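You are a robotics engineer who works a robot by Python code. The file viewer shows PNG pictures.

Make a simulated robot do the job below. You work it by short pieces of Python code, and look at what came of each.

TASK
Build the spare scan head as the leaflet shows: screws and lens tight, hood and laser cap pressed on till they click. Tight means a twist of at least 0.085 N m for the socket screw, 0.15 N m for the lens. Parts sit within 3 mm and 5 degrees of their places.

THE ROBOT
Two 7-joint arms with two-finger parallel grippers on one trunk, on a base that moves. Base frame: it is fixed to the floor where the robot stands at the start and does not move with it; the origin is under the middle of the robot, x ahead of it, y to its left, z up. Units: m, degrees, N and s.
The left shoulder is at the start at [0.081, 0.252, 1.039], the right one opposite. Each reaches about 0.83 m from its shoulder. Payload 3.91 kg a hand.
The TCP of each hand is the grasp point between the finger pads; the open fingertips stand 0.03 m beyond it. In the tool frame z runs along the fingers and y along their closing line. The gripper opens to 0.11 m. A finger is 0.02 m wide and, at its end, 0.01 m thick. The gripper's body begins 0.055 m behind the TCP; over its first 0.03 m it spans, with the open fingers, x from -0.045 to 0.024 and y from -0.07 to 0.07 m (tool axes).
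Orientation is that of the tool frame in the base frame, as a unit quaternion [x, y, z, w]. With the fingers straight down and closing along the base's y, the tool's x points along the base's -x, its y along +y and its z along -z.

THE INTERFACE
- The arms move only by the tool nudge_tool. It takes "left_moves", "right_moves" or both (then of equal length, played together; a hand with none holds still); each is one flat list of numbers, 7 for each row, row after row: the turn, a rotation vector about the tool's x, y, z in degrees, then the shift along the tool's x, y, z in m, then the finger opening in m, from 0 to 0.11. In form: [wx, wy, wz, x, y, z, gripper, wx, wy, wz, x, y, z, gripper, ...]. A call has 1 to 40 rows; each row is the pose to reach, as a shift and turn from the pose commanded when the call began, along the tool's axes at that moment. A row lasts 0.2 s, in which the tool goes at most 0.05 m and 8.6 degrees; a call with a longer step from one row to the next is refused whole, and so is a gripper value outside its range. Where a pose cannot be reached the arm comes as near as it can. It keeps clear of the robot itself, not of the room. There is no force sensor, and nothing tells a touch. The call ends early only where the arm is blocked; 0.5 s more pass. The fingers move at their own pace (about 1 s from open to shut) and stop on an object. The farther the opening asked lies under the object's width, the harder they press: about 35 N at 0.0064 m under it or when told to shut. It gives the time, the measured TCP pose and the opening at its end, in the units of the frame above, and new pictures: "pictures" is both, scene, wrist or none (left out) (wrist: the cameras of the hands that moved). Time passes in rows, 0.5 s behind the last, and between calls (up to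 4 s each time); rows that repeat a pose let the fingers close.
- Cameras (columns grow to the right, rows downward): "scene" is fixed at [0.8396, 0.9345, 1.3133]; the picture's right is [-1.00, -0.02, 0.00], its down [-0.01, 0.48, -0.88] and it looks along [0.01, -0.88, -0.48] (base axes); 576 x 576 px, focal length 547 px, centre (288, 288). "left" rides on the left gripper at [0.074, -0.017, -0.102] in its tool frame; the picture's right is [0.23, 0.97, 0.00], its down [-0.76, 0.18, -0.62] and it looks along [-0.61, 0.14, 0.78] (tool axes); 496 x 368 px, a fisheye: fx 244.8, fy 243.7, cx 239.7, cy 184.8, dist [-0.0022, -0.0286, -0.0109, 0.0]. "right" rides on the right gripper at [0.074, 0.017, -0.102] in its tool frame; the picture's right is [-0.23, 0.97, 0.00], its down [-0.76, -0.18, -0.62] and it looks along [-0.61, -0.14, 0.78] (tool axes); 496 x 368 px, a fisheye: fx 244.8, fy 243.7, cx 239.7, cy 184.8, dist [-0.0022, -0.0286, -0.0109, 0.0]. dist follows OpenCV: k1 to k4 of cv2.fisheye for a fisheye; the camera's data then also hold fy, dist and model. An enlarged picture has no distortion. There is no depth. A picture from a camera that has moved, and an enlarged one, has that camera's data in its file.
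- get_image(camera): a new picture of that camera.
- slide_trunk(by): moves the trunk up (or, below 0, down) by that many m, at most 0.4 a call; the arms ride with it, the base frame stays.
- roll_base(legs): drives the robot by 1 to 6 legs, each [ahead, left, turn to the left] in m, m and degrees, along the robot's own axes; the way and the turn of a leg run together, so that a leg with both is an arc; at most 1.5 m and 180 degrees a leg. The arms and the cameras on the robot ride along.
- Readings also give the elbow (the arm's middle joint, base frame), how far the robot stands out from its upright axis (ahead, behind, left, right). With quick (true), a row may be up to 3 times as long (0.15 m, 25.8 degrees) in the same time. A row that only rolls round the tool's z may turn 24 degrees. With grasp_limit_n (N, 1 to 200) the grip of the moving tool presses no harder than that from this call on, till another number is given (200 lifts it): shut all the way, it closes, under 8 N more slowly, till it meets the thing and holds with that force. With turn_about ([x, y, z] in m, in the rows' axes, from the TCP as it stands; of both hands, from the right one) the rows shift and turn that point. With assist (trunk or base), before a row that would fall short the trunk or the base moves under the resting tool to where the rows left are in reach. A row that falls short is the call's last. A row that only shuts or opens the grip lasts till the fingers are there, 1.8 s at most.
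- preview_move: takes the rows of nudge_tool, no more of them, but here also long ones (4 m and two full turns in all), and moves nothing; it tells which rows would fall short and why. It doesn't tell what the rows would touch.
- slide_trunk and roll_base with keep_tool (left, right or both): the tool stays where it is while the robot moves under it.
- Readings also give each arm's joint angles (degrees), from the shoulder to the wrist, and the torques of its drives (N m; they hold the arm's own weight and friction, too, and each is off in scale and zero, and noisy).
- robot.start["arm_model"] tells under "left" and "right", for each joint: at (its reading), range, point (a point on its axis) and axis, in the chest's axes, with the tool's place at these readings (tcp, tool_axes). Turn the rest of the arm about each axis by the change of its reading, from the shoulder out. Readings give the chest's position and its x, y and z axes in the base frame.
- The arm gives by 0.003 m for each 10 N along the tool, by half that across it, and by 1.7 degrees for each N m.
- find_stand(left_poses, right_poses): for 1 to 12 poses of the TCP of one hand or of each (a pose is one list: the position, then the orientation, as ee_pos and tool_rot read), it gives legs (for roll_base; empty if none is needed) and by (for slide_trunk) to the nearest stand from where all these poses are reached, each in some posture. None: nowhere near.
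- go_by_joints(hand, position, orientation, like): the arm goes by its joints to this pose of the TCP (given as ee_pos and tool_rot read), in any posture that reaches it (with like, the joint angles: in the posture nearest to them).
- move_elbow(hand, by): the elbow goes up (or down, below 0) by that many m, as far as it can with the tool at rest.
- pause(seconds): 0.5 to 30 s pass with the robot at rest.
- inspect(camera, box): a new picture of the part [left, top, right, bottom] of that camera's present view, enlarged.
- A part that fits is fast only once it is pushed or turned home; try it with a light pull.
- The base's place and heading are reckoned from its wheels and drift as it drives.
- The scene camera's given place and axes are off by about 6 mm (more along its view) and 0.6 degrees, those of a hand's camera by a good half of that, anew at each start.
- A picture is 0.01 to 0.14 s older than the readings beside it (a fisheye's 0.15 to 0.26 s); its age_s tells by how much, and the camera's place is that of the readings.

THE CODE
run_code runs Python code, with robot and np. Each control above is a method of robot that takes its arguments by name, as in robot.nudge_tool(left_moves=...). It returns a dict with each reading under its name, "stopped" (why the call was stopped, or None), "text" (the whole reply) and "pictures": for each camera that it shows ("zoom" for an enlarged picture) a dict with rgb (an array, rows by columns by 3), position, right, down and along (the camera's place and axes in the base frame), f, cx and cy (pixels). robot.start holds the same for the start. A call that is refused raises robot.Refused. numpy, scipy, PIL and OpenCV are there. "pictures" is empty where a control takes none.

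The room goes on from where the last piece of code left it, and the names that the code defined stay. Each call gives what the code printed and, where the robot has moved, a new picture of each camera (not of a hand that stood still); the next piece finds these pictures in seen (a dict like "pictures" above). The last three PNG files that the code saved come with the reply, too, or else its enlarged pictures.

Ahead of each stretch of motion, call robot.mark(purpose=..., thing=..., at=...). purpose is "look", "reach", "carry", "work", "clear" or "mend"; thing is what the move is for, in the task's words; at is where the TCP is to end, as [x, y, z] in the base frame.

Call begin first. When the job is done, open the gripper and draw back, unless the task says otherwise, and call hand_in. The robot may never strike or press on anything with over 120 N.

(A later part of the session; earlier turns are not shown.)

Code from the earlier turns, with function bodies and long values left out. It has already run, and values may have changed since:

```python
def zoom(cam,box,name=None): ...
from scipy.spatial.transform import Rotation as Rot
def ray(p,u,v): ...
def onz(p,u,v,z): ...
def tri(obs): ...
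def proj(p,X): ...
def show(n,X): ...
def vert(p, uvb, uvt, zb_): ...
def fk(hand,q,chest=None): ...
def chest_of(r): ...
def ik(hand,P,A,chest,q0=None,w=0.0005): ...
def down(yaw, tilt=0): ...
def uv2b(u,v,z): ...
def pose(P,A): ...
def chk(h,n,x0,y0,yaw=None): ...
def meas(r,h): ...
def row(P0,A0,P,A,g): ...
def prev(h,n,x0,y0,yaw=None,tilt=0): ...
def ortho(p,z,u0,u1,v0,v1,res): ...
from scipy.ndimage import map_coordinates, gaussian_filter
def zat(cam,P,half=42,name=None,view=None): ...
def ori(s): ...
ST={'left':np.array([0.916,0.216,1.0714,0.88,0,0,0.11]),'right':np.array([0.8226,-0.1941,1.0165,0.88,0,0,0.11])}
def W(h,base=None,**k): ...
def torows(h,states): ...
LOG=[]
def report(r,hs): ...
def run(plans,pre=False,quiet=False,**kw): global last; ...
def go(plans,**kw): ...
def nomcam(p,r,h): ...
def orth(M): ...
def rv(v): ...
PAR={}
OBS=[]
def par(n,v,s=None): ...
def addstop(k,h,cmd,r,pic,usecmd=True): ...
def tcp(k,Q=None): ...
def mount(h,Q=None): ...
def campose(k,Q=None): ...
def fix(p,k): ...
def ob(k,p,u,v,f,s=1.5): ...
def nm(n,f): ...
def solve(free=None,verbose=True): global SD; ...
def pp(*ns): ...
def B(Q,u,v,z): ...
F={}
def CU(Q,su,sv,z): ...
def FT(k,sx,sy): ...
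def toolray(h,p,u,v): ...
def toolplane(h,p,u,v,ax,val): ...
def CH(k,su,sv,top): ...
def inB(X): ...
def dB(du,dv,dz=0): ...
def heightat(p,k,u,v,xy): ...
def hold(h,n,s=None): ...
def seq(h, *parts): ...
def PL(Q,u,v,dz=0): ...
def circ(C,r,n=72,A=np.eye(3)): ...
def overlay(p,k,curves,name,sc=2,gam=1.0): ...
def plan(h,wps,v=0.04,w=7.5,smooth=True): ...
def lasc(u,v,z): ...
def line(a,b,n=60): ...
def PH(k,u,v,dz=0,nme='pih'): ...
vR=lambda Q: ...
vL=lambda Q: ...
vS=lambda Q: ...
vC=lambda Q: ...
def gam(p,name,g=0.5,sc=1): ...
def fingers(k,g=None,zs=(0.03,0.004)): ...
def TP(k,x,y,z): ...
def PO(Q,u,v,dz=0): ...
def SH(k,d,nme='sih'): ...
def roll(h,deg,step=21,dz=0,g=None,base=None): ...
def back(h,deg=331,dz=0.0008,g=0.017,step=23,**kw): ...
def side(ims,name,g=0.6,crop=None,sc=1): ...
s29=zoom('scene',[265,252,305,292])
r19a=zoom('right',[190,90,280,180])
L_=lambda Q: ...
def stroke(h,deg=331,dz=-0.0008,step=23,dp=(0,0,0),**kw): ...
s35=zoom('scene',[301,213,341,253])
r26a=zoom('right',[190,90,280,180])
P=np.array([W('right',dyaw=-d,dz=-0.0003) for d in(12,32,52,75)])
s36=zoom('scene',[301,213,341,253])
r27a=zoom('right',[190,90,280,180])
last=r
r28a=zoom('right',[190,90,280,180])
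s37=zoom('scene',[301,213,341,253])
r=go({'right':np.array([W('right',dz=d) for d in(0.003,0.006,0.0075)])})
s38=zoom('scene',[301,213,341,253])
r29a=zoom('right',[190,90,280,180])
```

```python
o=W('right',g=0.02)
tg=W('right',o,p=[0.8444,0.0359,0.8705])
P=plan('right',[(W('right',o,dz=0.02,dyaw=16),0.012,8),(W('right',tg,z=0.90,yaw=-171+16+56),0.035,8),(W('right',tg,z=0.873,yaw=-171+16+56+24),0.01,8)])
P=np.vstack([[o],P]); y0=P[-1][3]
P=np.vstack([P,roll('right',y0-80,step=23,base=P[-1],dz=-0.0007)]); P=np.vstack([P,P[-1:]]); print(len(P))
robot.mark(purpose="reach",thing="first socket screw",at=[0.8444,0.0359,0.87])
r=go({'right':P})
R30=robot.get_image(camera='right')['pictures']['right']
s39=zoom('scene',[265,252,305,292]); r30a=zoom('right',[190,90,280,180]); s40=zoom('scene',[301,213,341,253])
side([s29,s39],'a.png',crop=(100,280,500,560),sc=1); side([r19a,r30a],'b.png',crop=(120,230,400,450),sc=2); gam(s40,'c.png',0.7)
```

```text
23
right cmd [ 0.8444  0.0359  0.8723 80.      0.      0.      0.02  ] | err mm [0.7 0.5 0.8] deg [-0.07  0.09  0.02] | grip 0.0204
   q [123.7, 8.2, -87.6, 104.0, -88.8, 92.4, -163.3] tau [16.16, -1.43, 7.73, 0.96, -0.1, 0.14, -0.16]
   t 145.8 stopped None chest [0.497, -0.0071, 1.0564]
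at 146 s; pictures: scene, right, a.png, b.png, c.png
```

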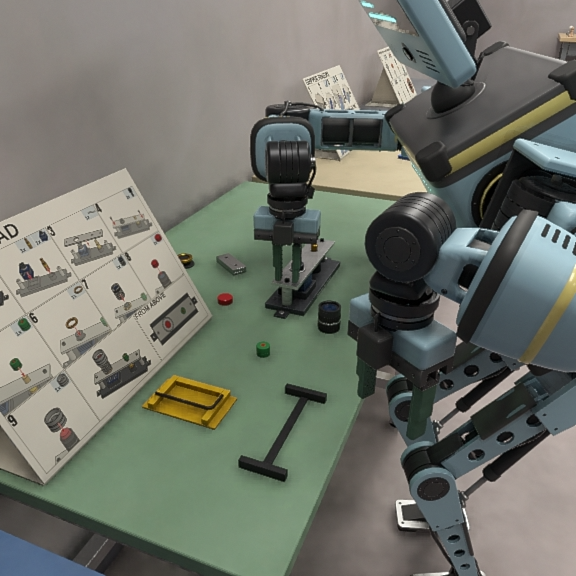

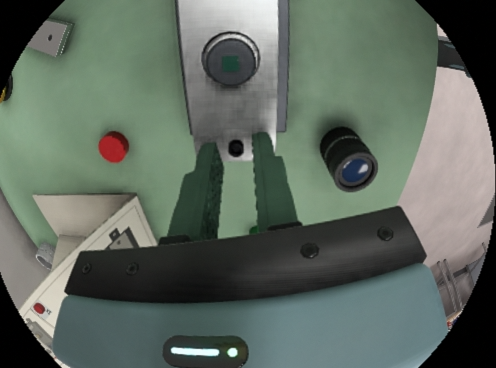

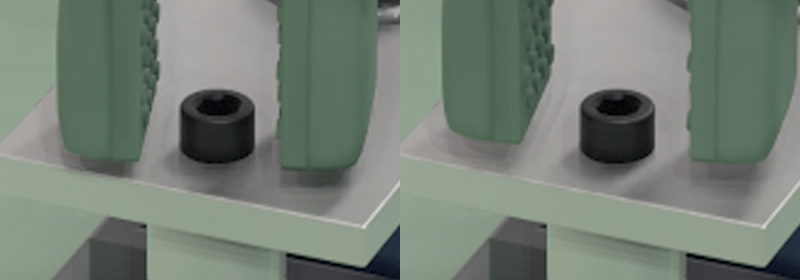

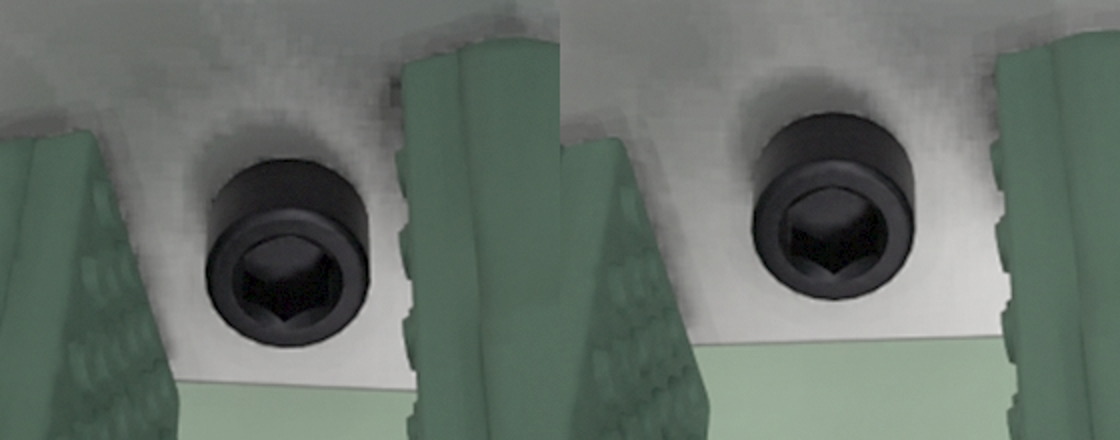

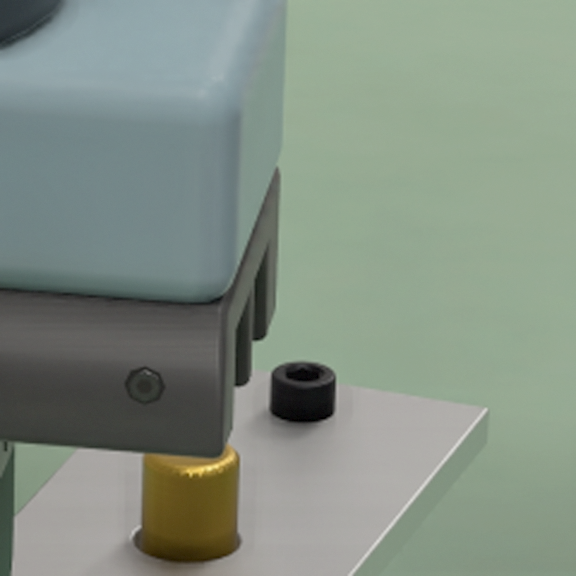

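```python
addstop('R30','right',ST['right'],last,R30)
par('hL2',[0,0.1001,0.064],[.0002,.0002,.01]); f=nm('hL2',lambda Q:B(Q,*Q['hL2']))
ob('S',s39,317.5,385,f,1.5);ob('R30',r30a,257,347,f,1.5)
ob('S',s39,392,440,TP('R30',-0.0098,0.0102+0.0008,0.03),2);ob('S',s39,219,422,TP('R30',-0.0098,-0.0102-0.0008,0.03),2)
solve(); pp('sR30','hL2')
P_,A_=tcp('R30'); d=f(PAR)-P_; ht=P_[2]-0.03-PAR['zt'][0]-PAR['pon'][3]; print('head in tool',A_.T@d,'tips above plate',ht)
a=W('right',dp=[d[0],d[1],-(ht-0.0018)]); print(a)
c=W('right',a,g=0)
robot.mark(purpose="work",thing="first socket screw",at=list(map(float,a[:3])))
P=np.array([a,a,c]+[W('right',c,dyaw=-x,dz=-0.0002) for x in(12,32,52,75)])
r=go({'right':P})
r31a=zoom('right',[190,90,280,180]); side([r30a,r31a],'b.png',crop=(160,250,360,450),sc=3,g=0.45)
```

```text
rms 0.57 bad: [('L10', 'pih', [0.4, 3.1]), ('L11', 'filt', [1.0, 2.9]), ('S', 'tp', [-2.4, -2.9])]
sR30 [-0.0001  0.0009  0.0004 -0.0528  0.07   -0.0164] +- [0.0002 0.0003 0.0003 0.0835 0.0831 0.0833]
hL2 [0.0001 0.1    0.0638] +- [0.0002 0.0002 0.0004]
head in tool [ 0.001  -0.0005  0.029 ] tips above plate 0.0054085365641302965
[ 0.8447  0.0348  0.8687 80.      0.      0.      0.02  ]
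right cmd [0.8447 0.0348 0.8685 5.     0.     0.     0.    ] | err mm [ 0.4  0.7 -0.6] deg [ 0.34  0.13 -0.19] | grip 0.0086
   q [123.8, 8.7, -88.3, 104.4, -89.0, 91.3, -88.1] tau [16.39, -0.16, 8.02, 1.13, 0.05, 0.68, -0.2]
   t 148.0 stopped None chest [0.4971, -0.0068, 1.0561]
at 148 s; pictures: scene, right, b.png
```

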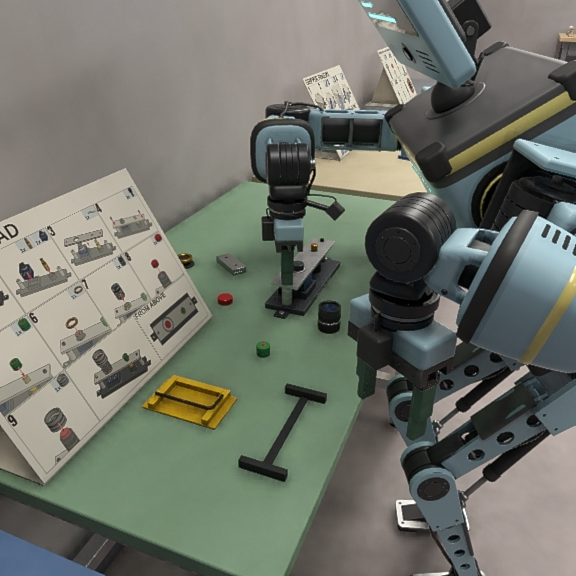

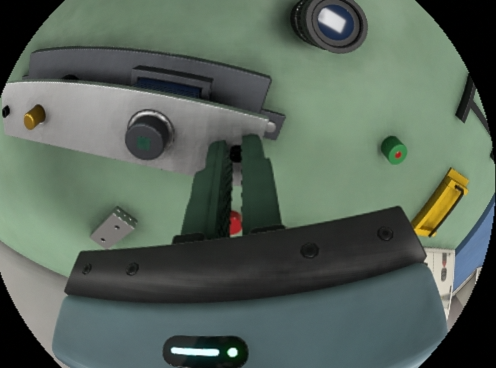

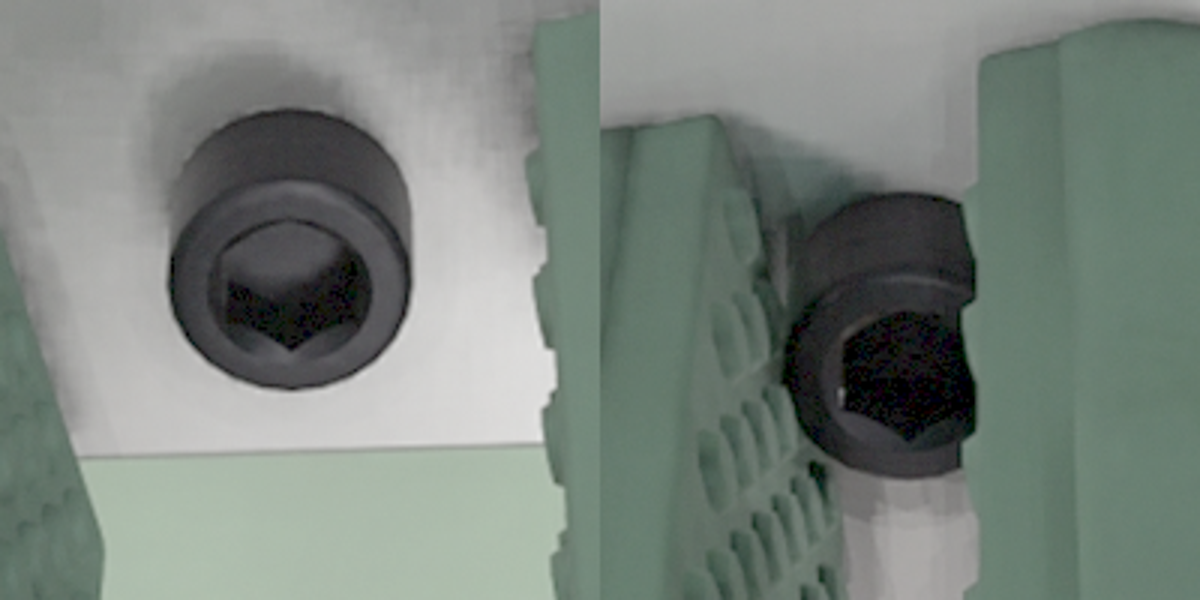

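```python
ang=[12]+list(np.arange(32,235,20))+[245]
P=np.array([W('right',dyaw=-x,dz=-0.0003*min(1,x/150)) for x in ang])
r=go({'right':P})
r32a=zoom('right',[190,90,280,180]); s41=zoom('scene',[265,252,305,292])
side([r31a,r32a],'b.png',crop=(160,250,360,450),sc=3,g=0.45); side([s39,s41],'a.png',crop=(200,300,440,500),sc=2)
```

```text
right cmd [   0.8447    0.0348    0.8682 -240.        0.        0.        0.    ] | err mm [ 1.  -1.1  2. ] deg [ 0.26 -0.02 -0.16] | grip 0.0086
   q [125.3, 8.8, -89.7, 104.5, -88.0, 89.9, 156.7] tau [16.16, -1.95, 7.94, 1.03, 0.36, 0.34, -0.04]
   t 151.0 stopped None chest [0.4975, -0.0067, 1.0555]
at 151 s; pictures: scene, right, b.png, a.png
```

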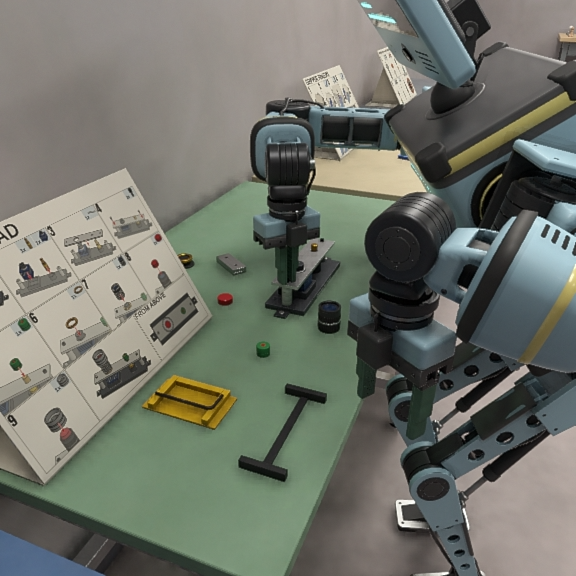

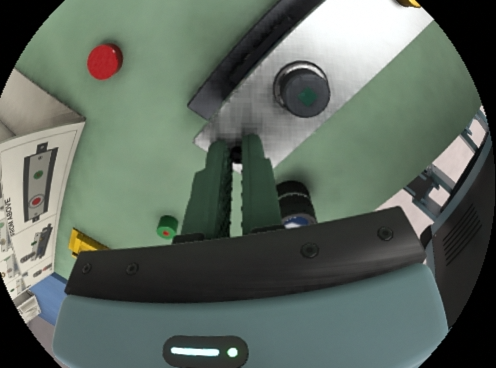

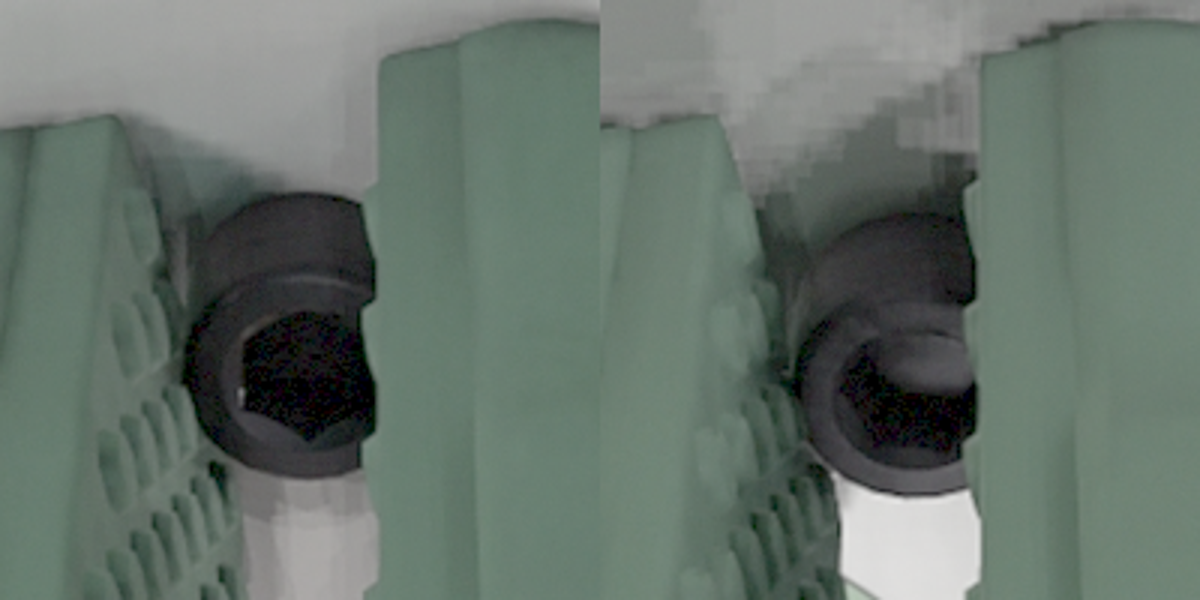

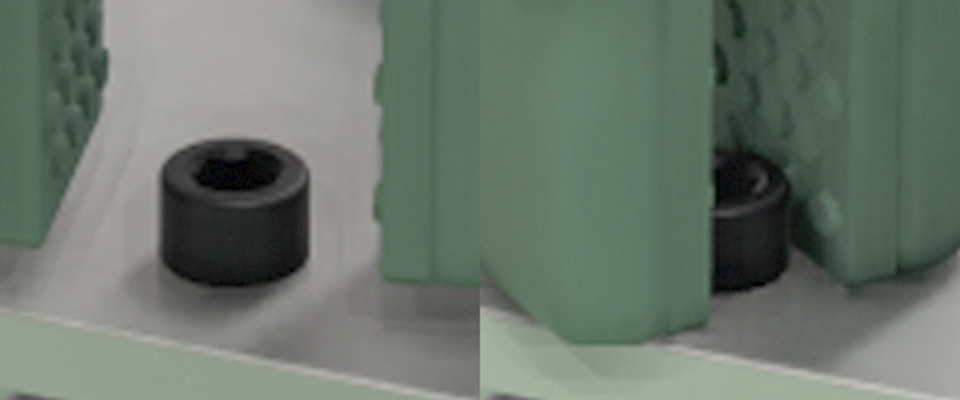

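```python
r=go({'right':np.array([W('right',dz=d) for d in(0.004,0.008,0.011,0.013)])})
s42=zoom('scene',[265,252,305,292]); r33a=zoom('right',[190,90,280,180])
side([s41,s42],'a.png',crop=(200,300,440,500),sc=2); side([r32a,r33a],'b.png',crop=(160,250,360,450),sc=3,g=0.45)
def wrench(h,r,tau0):
    q=np.array(r[h+'_joint angles']); ch=chest_of(r); P0,A0,_=fk(h,q,ch); J=[]
    for i in range(7):
        d=np.zeros(7);d[i]=0.01; P1,A1,_=fk(h,q+d,ch); J.append(np.r_[P1-P0,Rot.from_matrix(A1@A0.T).as_rotvec()]/np.radians(0.01))
    J=np.array(J); dt=np.array(r[h+'_joint torques'])-np.array(tau0); w=np.array([1,1,1,1,3,3,3.])
    return np.linalg.lstsq(J[:,:3]*w[:,None],dt*w,rcond=None)[0]
print('force by hand',wrench('right',r,[16.4,-1.3,8.1,1.0,-0.1,0.2,-0.16]))
```

```text
right cmd [   0.8447    0.0348    0.8812 -240.        0.        0.        0.    ] | err mm [ 1.5  0.6 -1.6] deg [ 0.26 -0.02 -0.  ] | grip 0.0
   q [126.2, 8.7, -88.7, 104.4, -86.9, 90.8, 156.7] tau [15.97, -1.03, 8.8, 1.12, -0.19, 0.17, -0.12]
   t 152.8 stopped None chest [0.4973, -0.0067, 1.0556]
force by hand [0.2357 0.2388 0.2878]
at 153 s; pictures: scene, right, a.png, b.png
```

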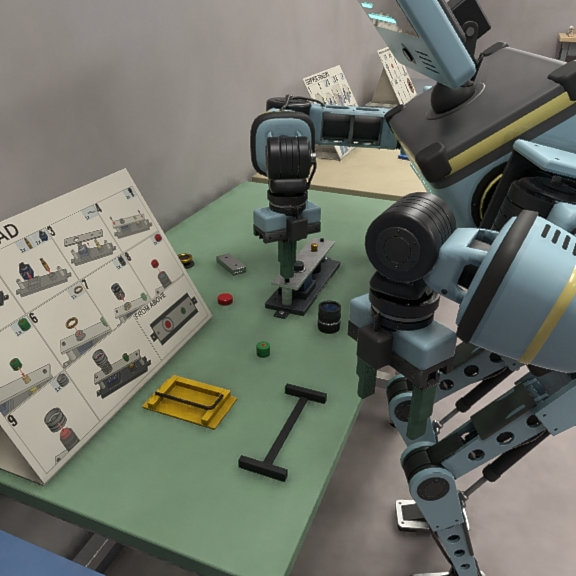

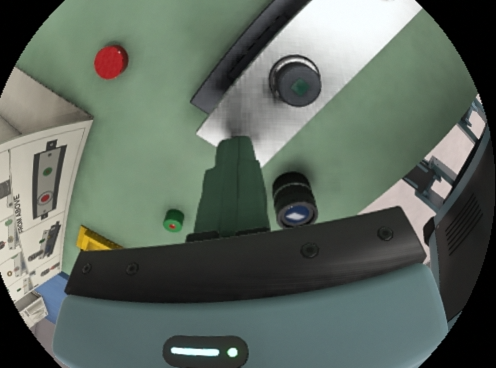

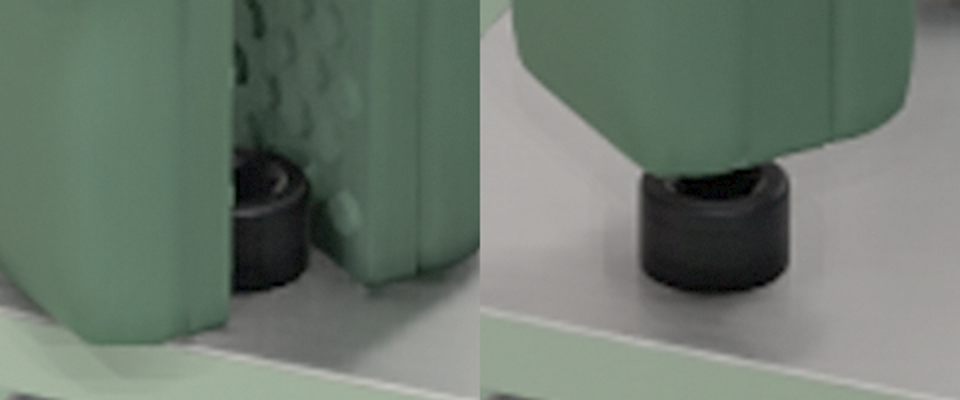

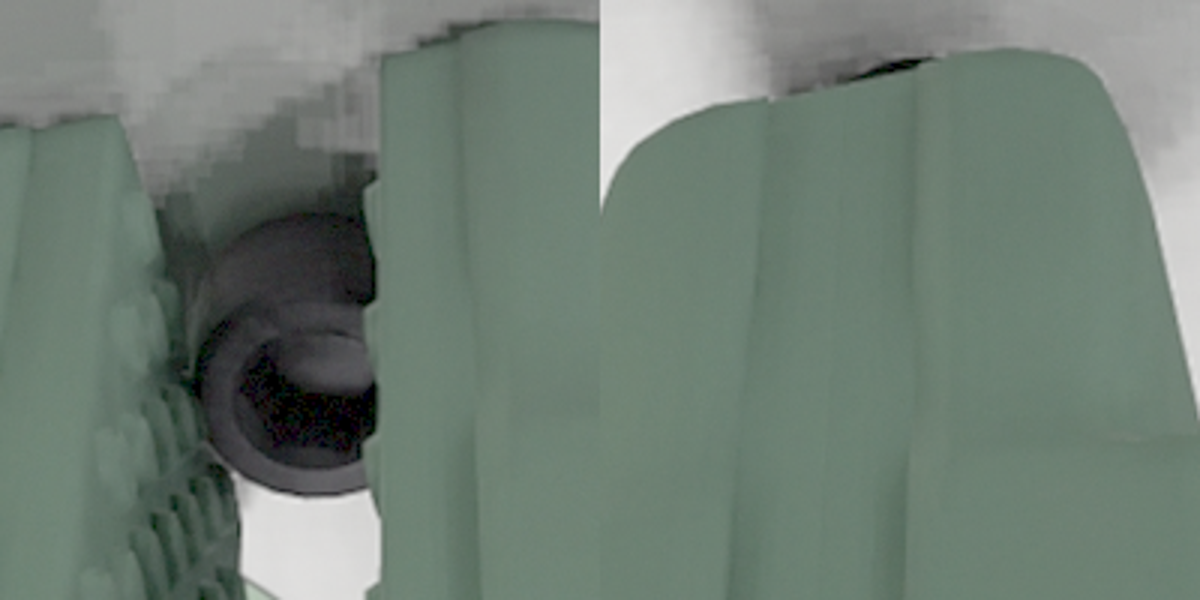

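```python
for st,r_ in LOG:
    if abs(r_['clock']-139.9)<0.05: print('first pull',wrench('right',r_,[12.5,-1.5,6.85,0.65,-0.08,0.19,-0.15]))
    if abs(r_['clock']-21.3)<0.05: print('laser press',wrench('left',r_,[16.1,0.4,5.85,-1.6,0.12,0.09,-0.12]))
o=W('right',g=0.018); a=W('right',o,z=0.8694); c=W('right',a,g=0)
robot.mark(purpose="work",thing="first socket screw",at=list(map(float,a[:3])))
r=go({'right':np.array([o,W('right',o,dz=-0.005),W('right',a,dz=0.002),a,a,c,c])})
s43=zoom('scene',[265,252,305,292]); tau0=r['right_joint torques']
r=go({'right':np.array([W('right',dz=d) for d in(0.003,0.006,0.008,0.009,0.009)])})
s44=zoom('scene',[265,252,305,292]); print('force by hand',wrench('right',r,[16.4,-1.3,8.2,1.0,-0.1,0.2,-0.16]),wrench('right',r,tau0))
side([s43,s44],'a.png',crop=(200,300,440,500),sc=3)
```

```text
laser press [ -0.7205   0.6276 -25.4828]
first pull [-3.0783 -3.1741 22.2435]
right cmd [   0.8447    0.0348    0.8694 -240.        0.        0.        0.    ] | err mm [ 1.5 -0.5 -1.7] deg [ 0.3  -0.17 -0.  ] | grip 0.0086
   q [125.2, 8.8, -89.6, 104.5, -88.1, 90.0, 156.6] tau [15.6, -1.59, 6.74, 0.86, -0.04, 0.21, -0.12]
   t 154.7 stopped None chest [0.4972, -0.0067, 1.0556]
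right cmd [   0.8447    0.0348    0.8784 -240.        0.        0.        0.    ] | err mm [  1.5  -0.4 -10.6] deg [ 0.26 -0.02 -0.  ] | grip 0.0086
   q [125.3, 8.8, -89.6, 104.7, -88.0, 90.1, 156.8] tau [21.43, -0.6, 13.0, 1.26, 0.59, 0.68, -0.15]
   t 155.8 stopped None chest [0.4987, -0.0086, 1.055]
force by hand [-2.6552 -3.2417 16.4598] [-2.518  -3.2033 19.8054]
at 156 s; pictures: scene, right, a.png
```

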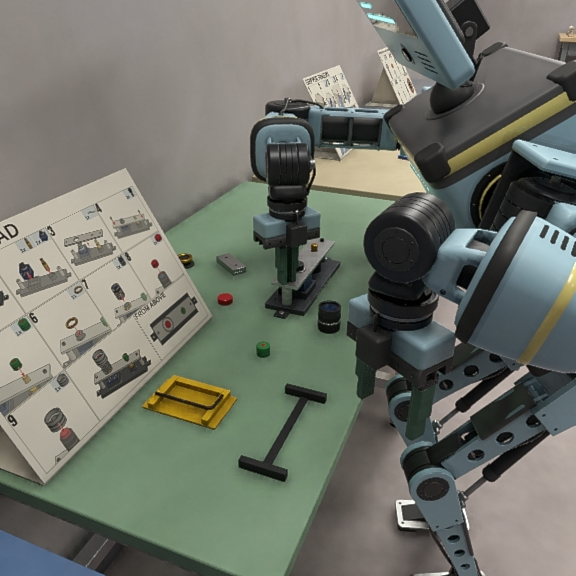

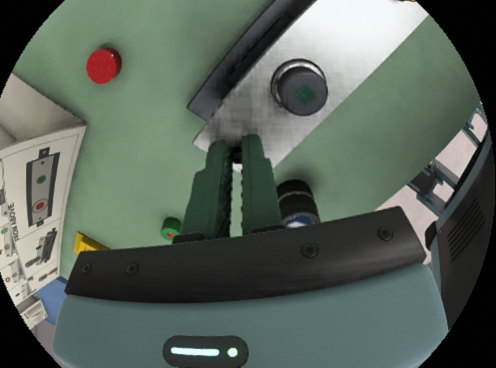

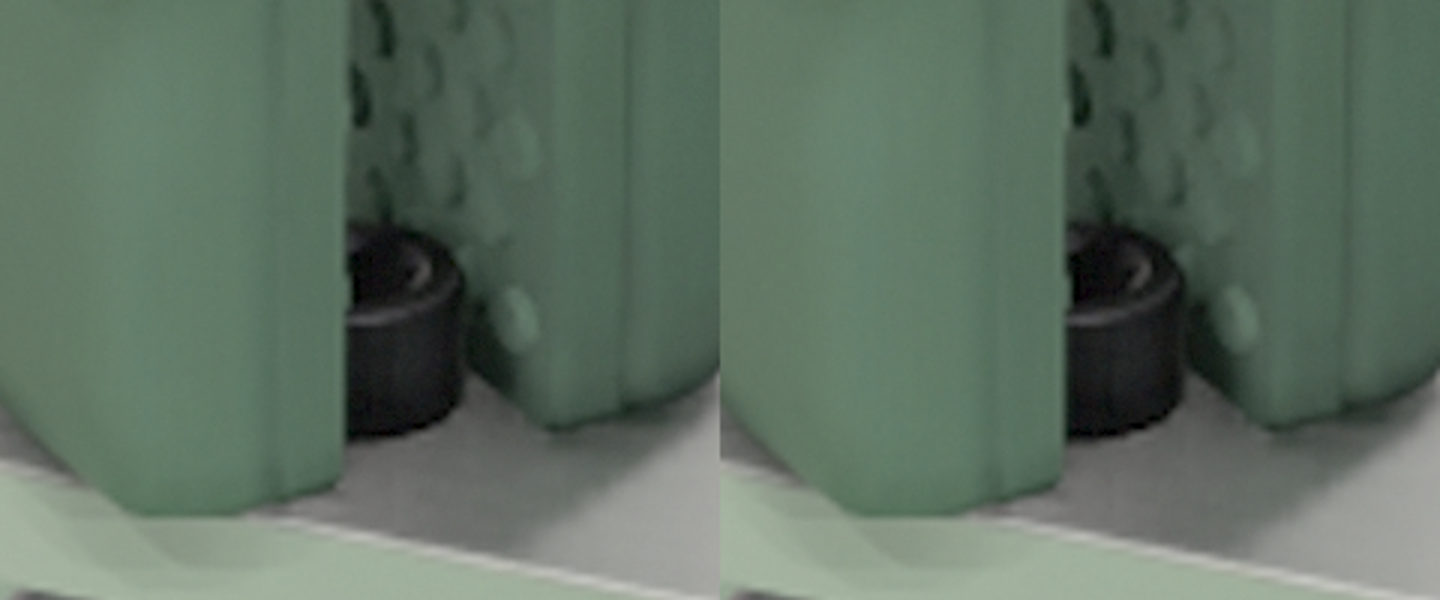

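```python
def tipy(p):
    a=p['rgb'][400:500,255:275].astype(float).mean((1,2)); g=np.gradient(gaussian_filter(a,1.2)); i=np.argmax(g); 
    return 400+i+(0.5*(g[i-1]-g[i+1])/(g[i-1]-2*g[i]+g[i+1]) if 0<i<99 else 0)
y0=tipy(s44); print(tipy(s43),y0); ims=[s44]
for i in range(3):
    r=go({'right':np.array([W('right',dz=0.0015)])},quiet=True)
    s=zoom('scene',[265,252,305,292]); ims.append(s); y=tipy(s)
    print(round(ST['right'][2]-0.8694,4),'slip mm',round((y0-y)/7,2),'F',wrench('right',r,[16.4,-1.3,8.2,1.0,-0.1,0.2,-0.16]),r['right_grip_width'],r['right_joint torques'])
    if abs(y0-y)>3: break
side(ims,'a.png',crop=(200,300,440,500),sc=1)
```

```text
472.27842289633145 472.27407186104347
0.0105 slip mm -0.0 F [-1.6168 -3.5774 23.5314] 0.0086 [24.28, -0.62, 15.0, 0.74, 0.39, 0.84, -0.23]
0.012 slip mm 0.1 F [-3.3744 -4.0667 24.0305] 0.0086 [24.17, -0.52, 15.02, 1.59, 0.74, 0.79, -0.09]
0.0135 slip mm 0.38 F [-3.5554 -3.7932 22.8864] 0.0083 [23.89, -0.35, 14.55, 1.98, 0.76, 0.67, -0.04]
at 157 s; pictures: scene, a.png
```

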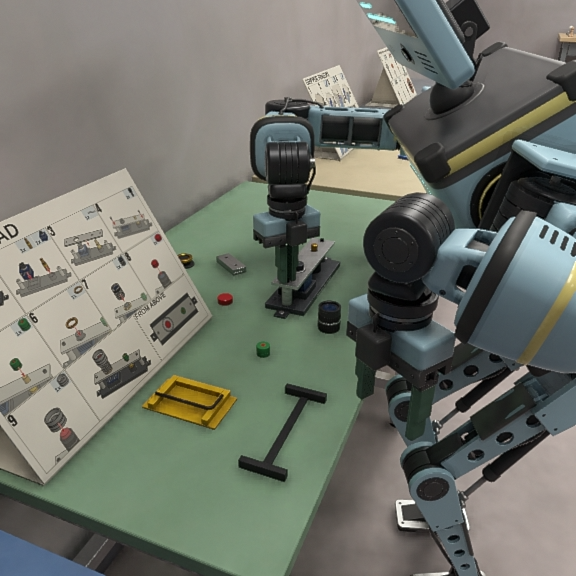

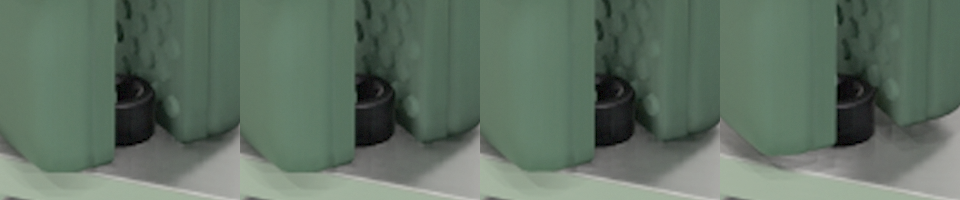

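```python
pp('cap','ring','filt','lens','zt')
zt=PAR['zt'][0]; rg=PAR['ring']; cp=PAR['cap']
o=W('right',g=0.055)
preR=W('right',o,p=[rg[0],rg[1],rg[2]+0.03+0.014],yaw=-180)
PR=seq('right',np.array([o]),[(W('right',o,dz=0.02,dx=0.005),0.012),W('right',preR,dp=[-0.03,0.024,0.04],yaw=-188),(W('right',preR,dz=0.008),0.018),(preR,0.004)],np.array([preR]))
preL=W('left',p=[cp[0]-0.0005,cp[1],cp[2]+0.03+0.012],yaw=20,g=0.042)
PLf=seq('left',hold('left',4),[W('left',preL,p=[0.80,0.29,0.915],yaw=28),(W('left',preL,dp=[-0.01,0.012,0.028]),0.035),(W('left',preL,dz=0.006),0.015),(preL,0.004)],np.array([preL]))
print(len(PR),len(PLf))
robot.mark(purpose="reach",thing="laser cap (left hand) and spacer ring (right hand)",at=[float(cp[0]),float(cp[1]),0.815])
r=go({'right':PR,'left':PLf})
L20=robot.get_image(camera='left')['pictures']['left']; print(addstop('L20','left',ST['left'],last,L20))
R40=robot.get_image(camera='right')['pictures']['right']; print(addstop('R40','right',ST['right'],last,R40))
l20a=zoom('left',[185,90,305,200],'a.png'); r40a=zoom('right',[172,85,302,205],'b.png'); l20b=zoom('left',[25,30,150,150],'c.png')
```

```text
cap [0.881  0.183  0.7968] +- [0.0004 0.0004 0.0005]
ring [ 1.0727 -0.147   0.7975] +- [0.0005 0.0004 0.0005]
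filt [0.9638 0.0136 0.7901] +- [0.0004 0.0003 0.0004]
lens [0.7682 0.1019 0.8245] +- [0.0004 0.0005 0.0005]
zt [0.7798] +- [0.0004]
17 19
right cmd [   1.0727   -0.147     0.8415 -180.        0.        0.        0.055 ] | err mm [ 2.4 -1.   0.6] deg [-0.11 -0.23 -0.23] | grip 0.0552
   q [120.4, 21.5, -89.0, 66.4, -92.3, 89.1, 46.0] tau [21.4, -2.02, 7.46, 0.86, -0.11, 0.22, -0.25]
left cmd [ 0.8805  0.183   0.8388 20.      0.      0.      0.042 ] | err mm [-0.6  0.4  2. ] deg [-0.23 -0.04  0.15] | grip 0.0423
   q [123.0, 45.9, -93.9, 119.0, -91.9, 86.4, -87.4] tau [16.17, -0.31, 5.67, -0.58, 0.14, 0.1, -0.14]
   t 162.2 stopped None chest [0.4972, -0.0073, 1.062]
[[-0.0006  0.0004  0.002  -0.2256 -0.0398  0.1487]
 [-0.0001 -0.0008  0.0021 -0.1442 -0.0803  0.2429]
 [ 0.      0.      0.      0.      0.      0.    ]]
[[ 0.0024 -0.001   0.0006 -0.1146 -0.2292 -0.2292]
 [ 0.0021 -0.0013 -0.0005 -0.1015 -0.177  -0.182 ]
 [ 0.      0.      0.      0.      0.      0.    ]]
at 162 s; pictures: scene, right, left, a.png, b.png, c.png
```

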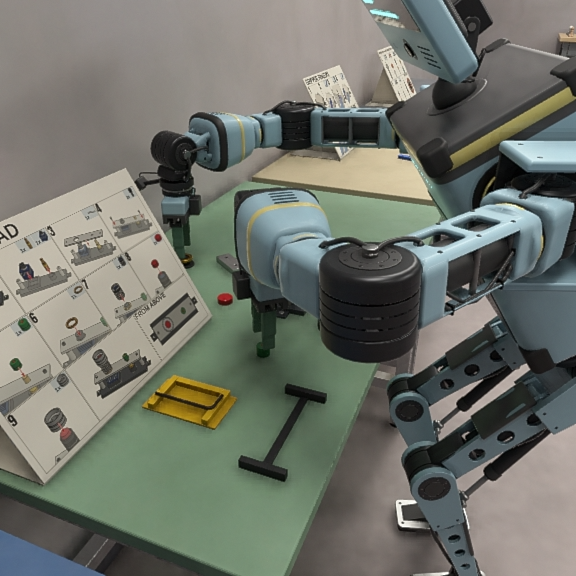

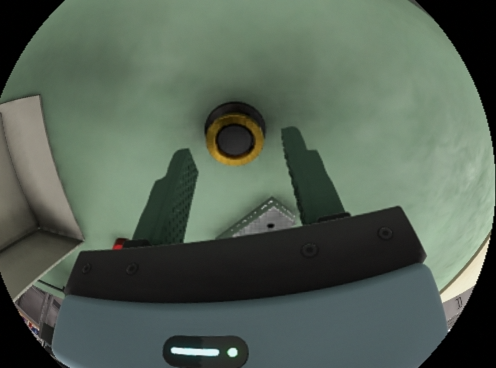

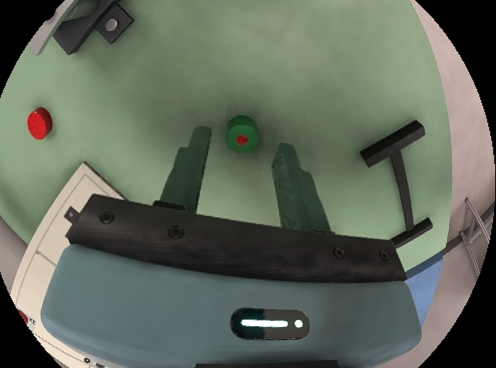

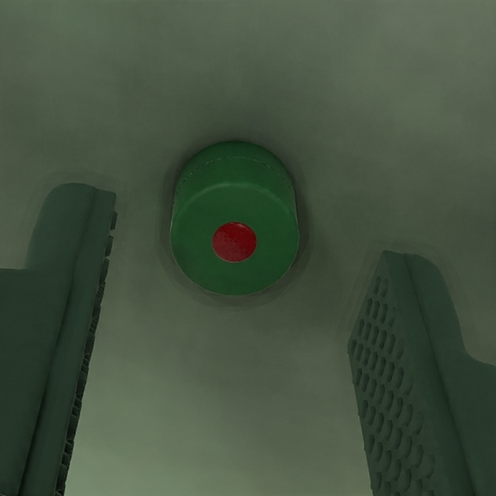

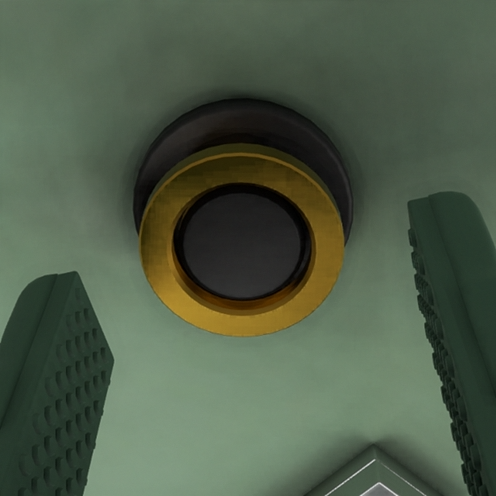

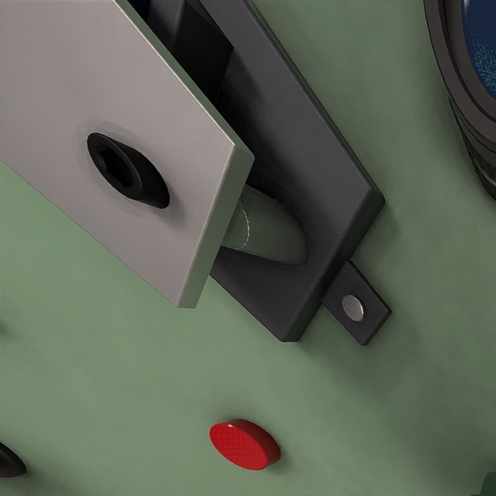

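```python
s45=zoom('scene',[162,232,202,272]); s46=zoom('scene',[243,325,283,365])
ob('L20',l20a,234.5,241,'cap',1.5);ob('L20',l20b,240,447,'filt',1.5);ob('L20',l20b,235,145,F['poLN'],1.5);ob('L20',l20b,178,308,F['poLF'],1.5);ob('L20',l20b,375,205,F['bcLN'],2.5);ob('L20',l20b,281,341,F['bcLF'],2.5)
ob('L20',l20a,117,194,FT('L20',1,-1),2);ob('L20',l20a,383,250,FT('L20',1,1),2);ob('L20',l20a,347,346,FT('L20',-1,1),2)
ob('R40',r40a,242,246,'ring',1.5);ob('R40',r40a,77,271,FT('R40',1,-1),2);ob('R40',r40a,115,358,FT('R40',-1,-1),2);ob('R40',r40a,407,201,FT('R40',1,1),2)
solve(); pp('cap','ring','sL20','sR40','mleft'); zt=PAR['zt'][0]
cp=PAR['cap'];rg=PAR['ring']
cs=[circ(cp,0.012),circ([cp[0],cp[1],zt],0.012)]; cr=[circ(rg,0.018),circ(rg,0.0128),circ(rg-[0,0,0.005],0.018),circ([rg[0],rg[1],zt],0.021)]
overlay(l20a,'L20',cs,'a.png',gam=0.7); overlay(r40a,'R40',cr,'b.png',gam=0.7); overlay(s45,'S',cr+fingers('R40',zs=(0.03,)),'c.png',gam=0.7)
for k,X in(('L20',cp),('R40',rg)):
    P_,A_=tcp(k); print(k,A_.T@(X-P_))
```

```text
rms 0.62 bad: [('L10', 'pih', [0.3, 3.2]), ('L11', 'filt', [0.9, 2.9]), ('S', 'tp', [-2.3, -2.8]), ('L20', 'bcLN', [-0.8, -6.2])]
cap [0.8811 0.1831 0.7969] +- [0.0003 0.0004 0.0005]
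ring [ 1.0733 -0.1467  0.7972] +- [0.0004 0.0004 0.0005]
sL20 [-0.0004  0.0002  0.0007 -0.1529 -0.0401  0.1661] +- [0.0003 0.0003 0.0004 0.0804 0.0817 0.0751]
sR40 [ 0.0004 -0.0014  0.0003 -0.1007 -0.1564 -0.1693] +- [0.0006 0.0004 0.0006 0.0836 0.0837 0.0835]
mleft [ 0.0025 -0.0025 -0.0044  0.1088 -0.1142  0.0565] +- [0.0003 0.0002 0.0003 0.0708 0.0965 0.0585]
L20 [-0.0009 -0.0003  0.0426]
R40 [ 0.0001 -0.0018  0.0445]
at 162 s; pictures: a.png, b.png, c.png
```

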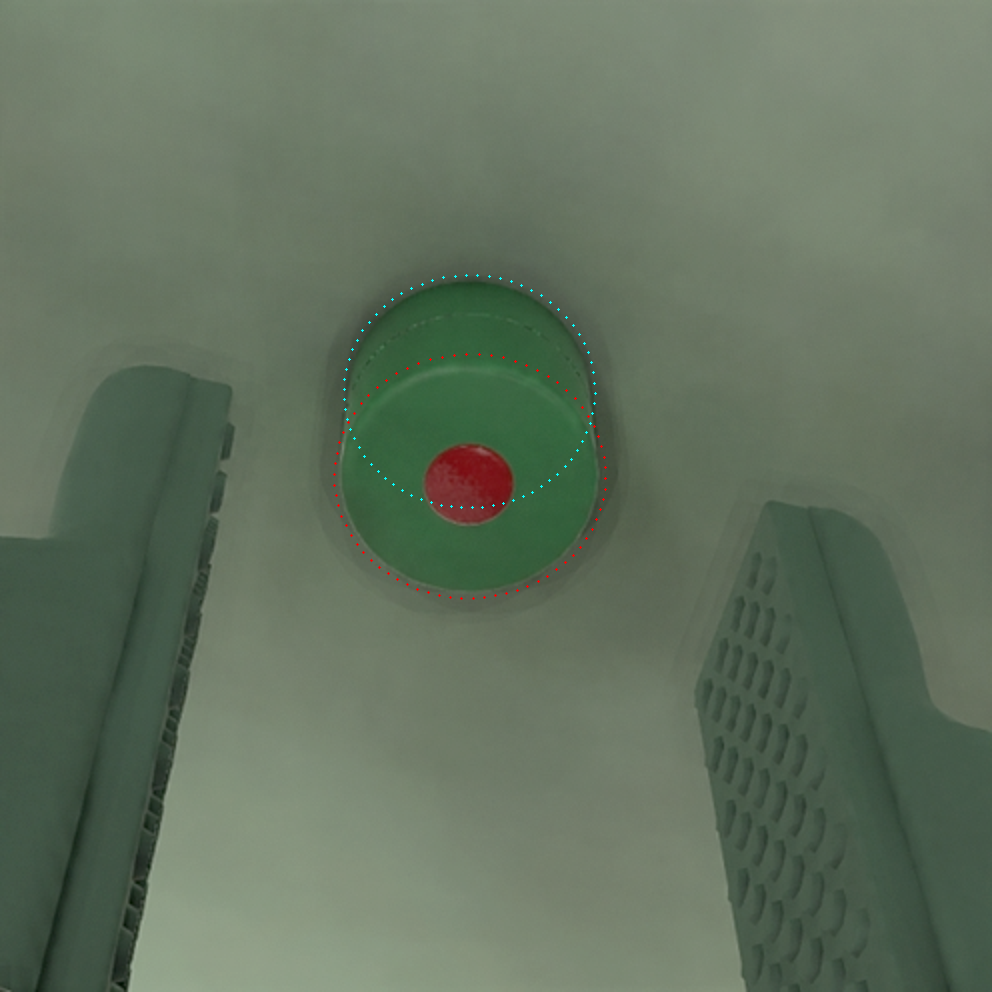

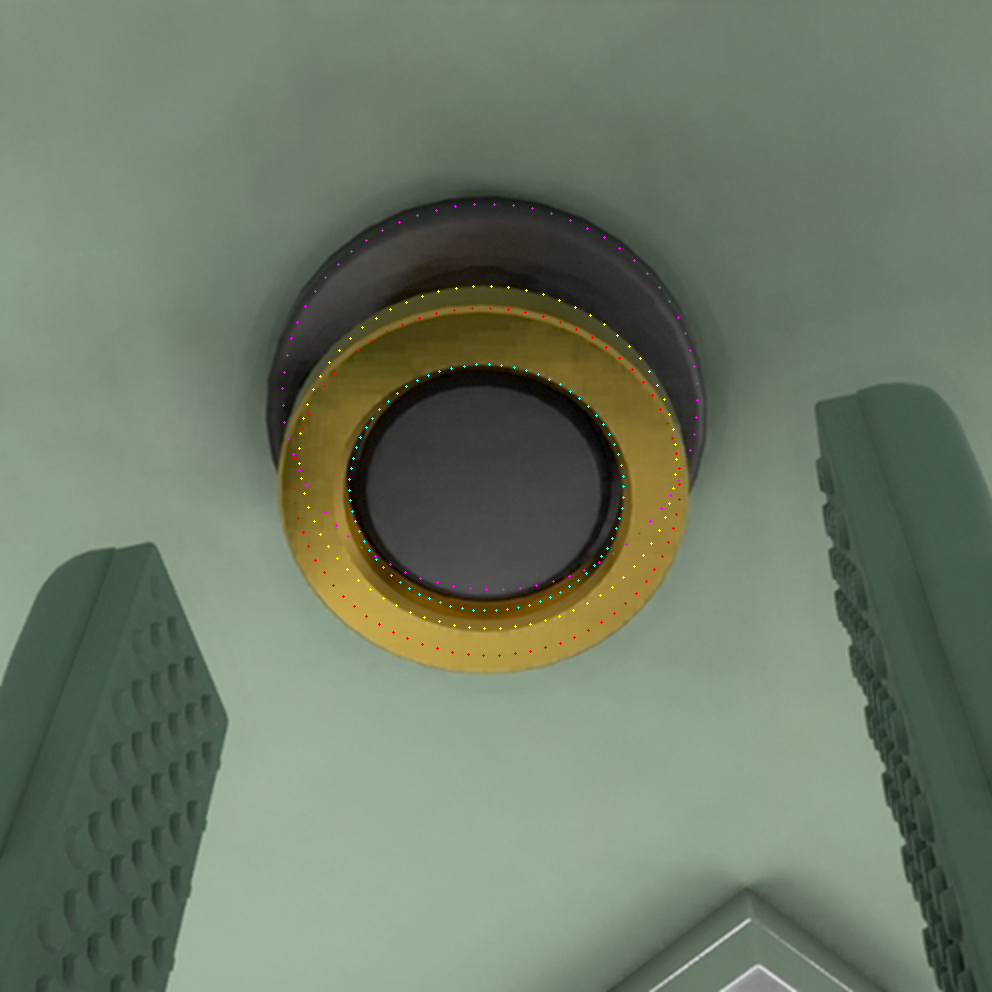

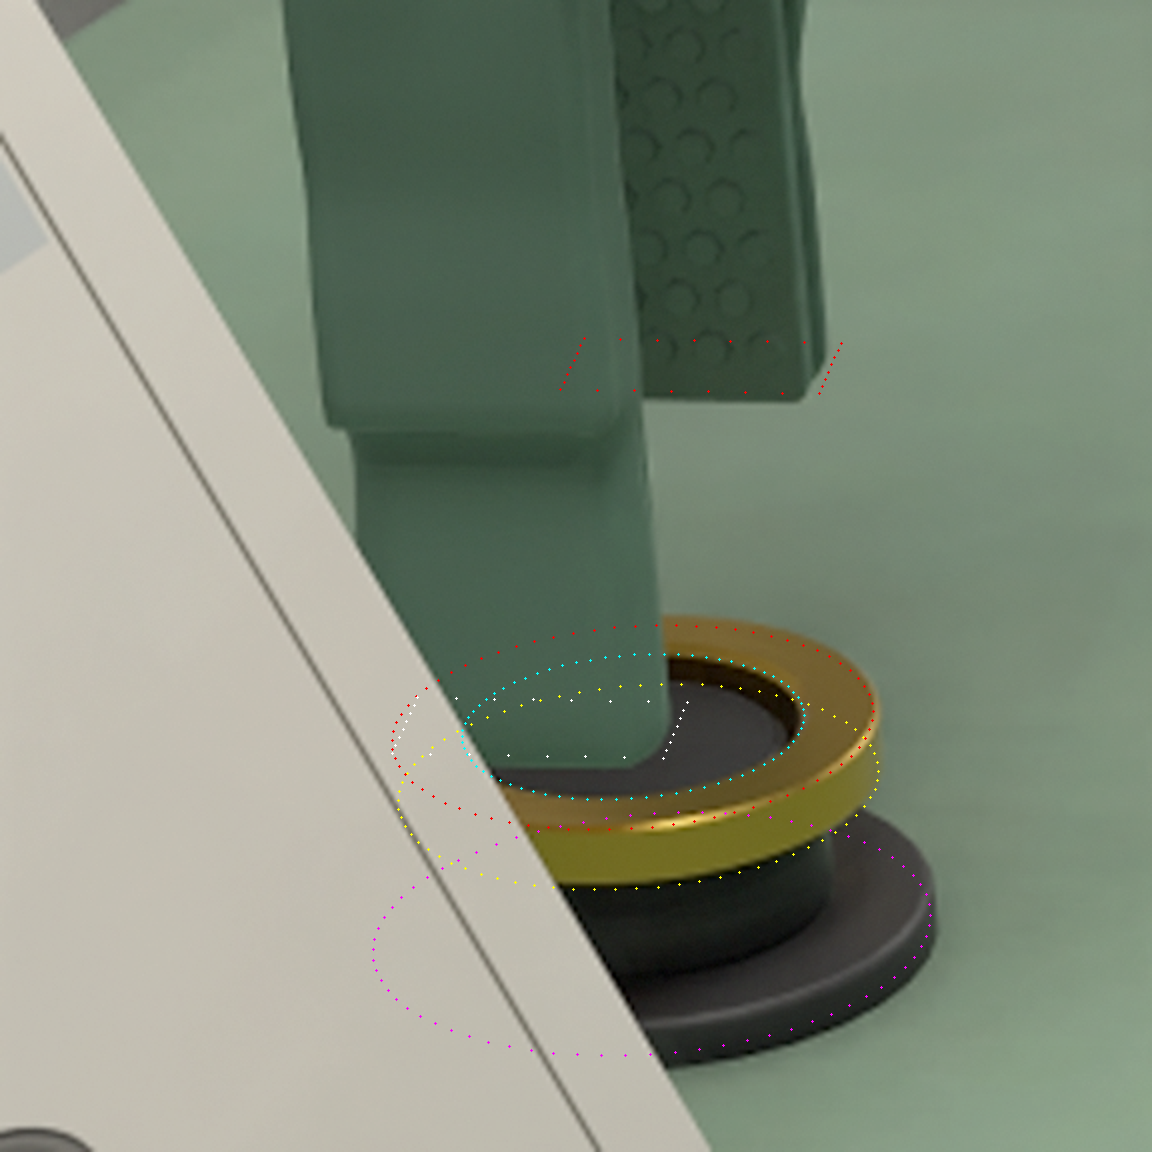

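```python
OBS[:]=[o for o in OBS if not((o[0]=='L20' and o[5]=='bcLN') or (o[0]=='R40' and o[5]=='ring'))]
ob('R40',r40a,242,249,'ring',1.5);ob('S',s45,401.5,200.5,TP('R40',-0.0098,0.0276+0.0008,0.03),2);ob('S',s45,316,361,'ring',2)
solve(); pp('ring','sR40'); cp=PAR['cap'];rg=PAR['ring']
P_,A_=tcp('R40'); d=rg-P_; print(A_.T@d); gR=W('right',dp=[d[0],d[1],d[2]+0.03-0.0052],g=0.055)
P_,A_=tcp('L20'); d=cp-P_; print(A_.T@d); gL=W('left',dp=[d[0],d[1],d[2]+0.03-0.0125],g=0.042)
print(gR,gL)
PR=plan('right',[(gR,0.004)]); PLf=plan('left',[(gL,0.005)]); n=max(len(PR),len(PLf))
PR=np.vstack([PR,hold('right',n-len(PR),gR),hold('right',2,W('right',gR,g=0))]) if n>len(PR) else np.vstack([PR,hold('right',2,W('right',gR,g=0))])
PLf=np.vstack([PLf,hold('left',n-len(PLf),gL),hold('left',2,W('left',gL,g=0))]) if n>len(PLf) else np.vstack([PLf,hold('left',2,W('left',gL,g=0))])
r=go({'right':PR,'left':PLf})
l21a=zoom('left',[185,90,305,200],'a.png'); r41a=zoom('right',[172,85,302,205],'b.png'); s47=zoom('scene',[162,232,202,272],'c.png')
```

```text
rms 0.58 bad: [('L10', 'pih', [0.3, 3.2]), ('L11', 'filt', [1.0, 2.9]), ('S', 'tp', [-2.2, -2.7])]
ring [ 1.0733 -0.1467  0.7975] +- [0.0003 0.0004 0.0004]
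sR40 [ 0.0009 -0.0012 -0.0001 -0.0939 -0.1605 -0.158 ] +- [0.0004 0.0004 0.0004 0.0832 0.0834 0.0837]
[-0.0005 -0.0016  0.0438]
[-0.0008 -0.0003  0.0425]
[   1.0723   -0.1454    0.8225 -180.        0.        0.        0.055 ] [ 0.8814  0.1829  0.8139 20.      0.      0.      0.042 ]
right cmd [   1.0723   -0.1454    0.8225 -180.        0.        0.        0.    ] | err mm [ 0.9 -2.  -1. ] deg [-0.11 -0.23 -0.11] | grip 0.0366
   q [118.8, 21.2, -89.6, 66.3, -93.3, 87.4, 46.2] tau [21.35, -1.32, 6.99, 1.08, -0.12, 0.19, -0.14]
left cmd [ 0.8814  0.1829  0.8139 20.      0.      0.      0.    ] | err mm [-1.3  1.1  0.6] deg [-0.23 -0.04  0.15] | grip 0.0219
   q [120.4, 45.7, -95.2, 118.3, -95.0, 84.4, -87.7] tau [16.23, -0.4, 5.59, -0.05, 0.11, 0.08, -0.14]
   t 164.5 stopped None chest [0.4971, -0.0073, 1.062]
at 165 s; pictures: scene, right, left, a.png, b.png, c.png
```

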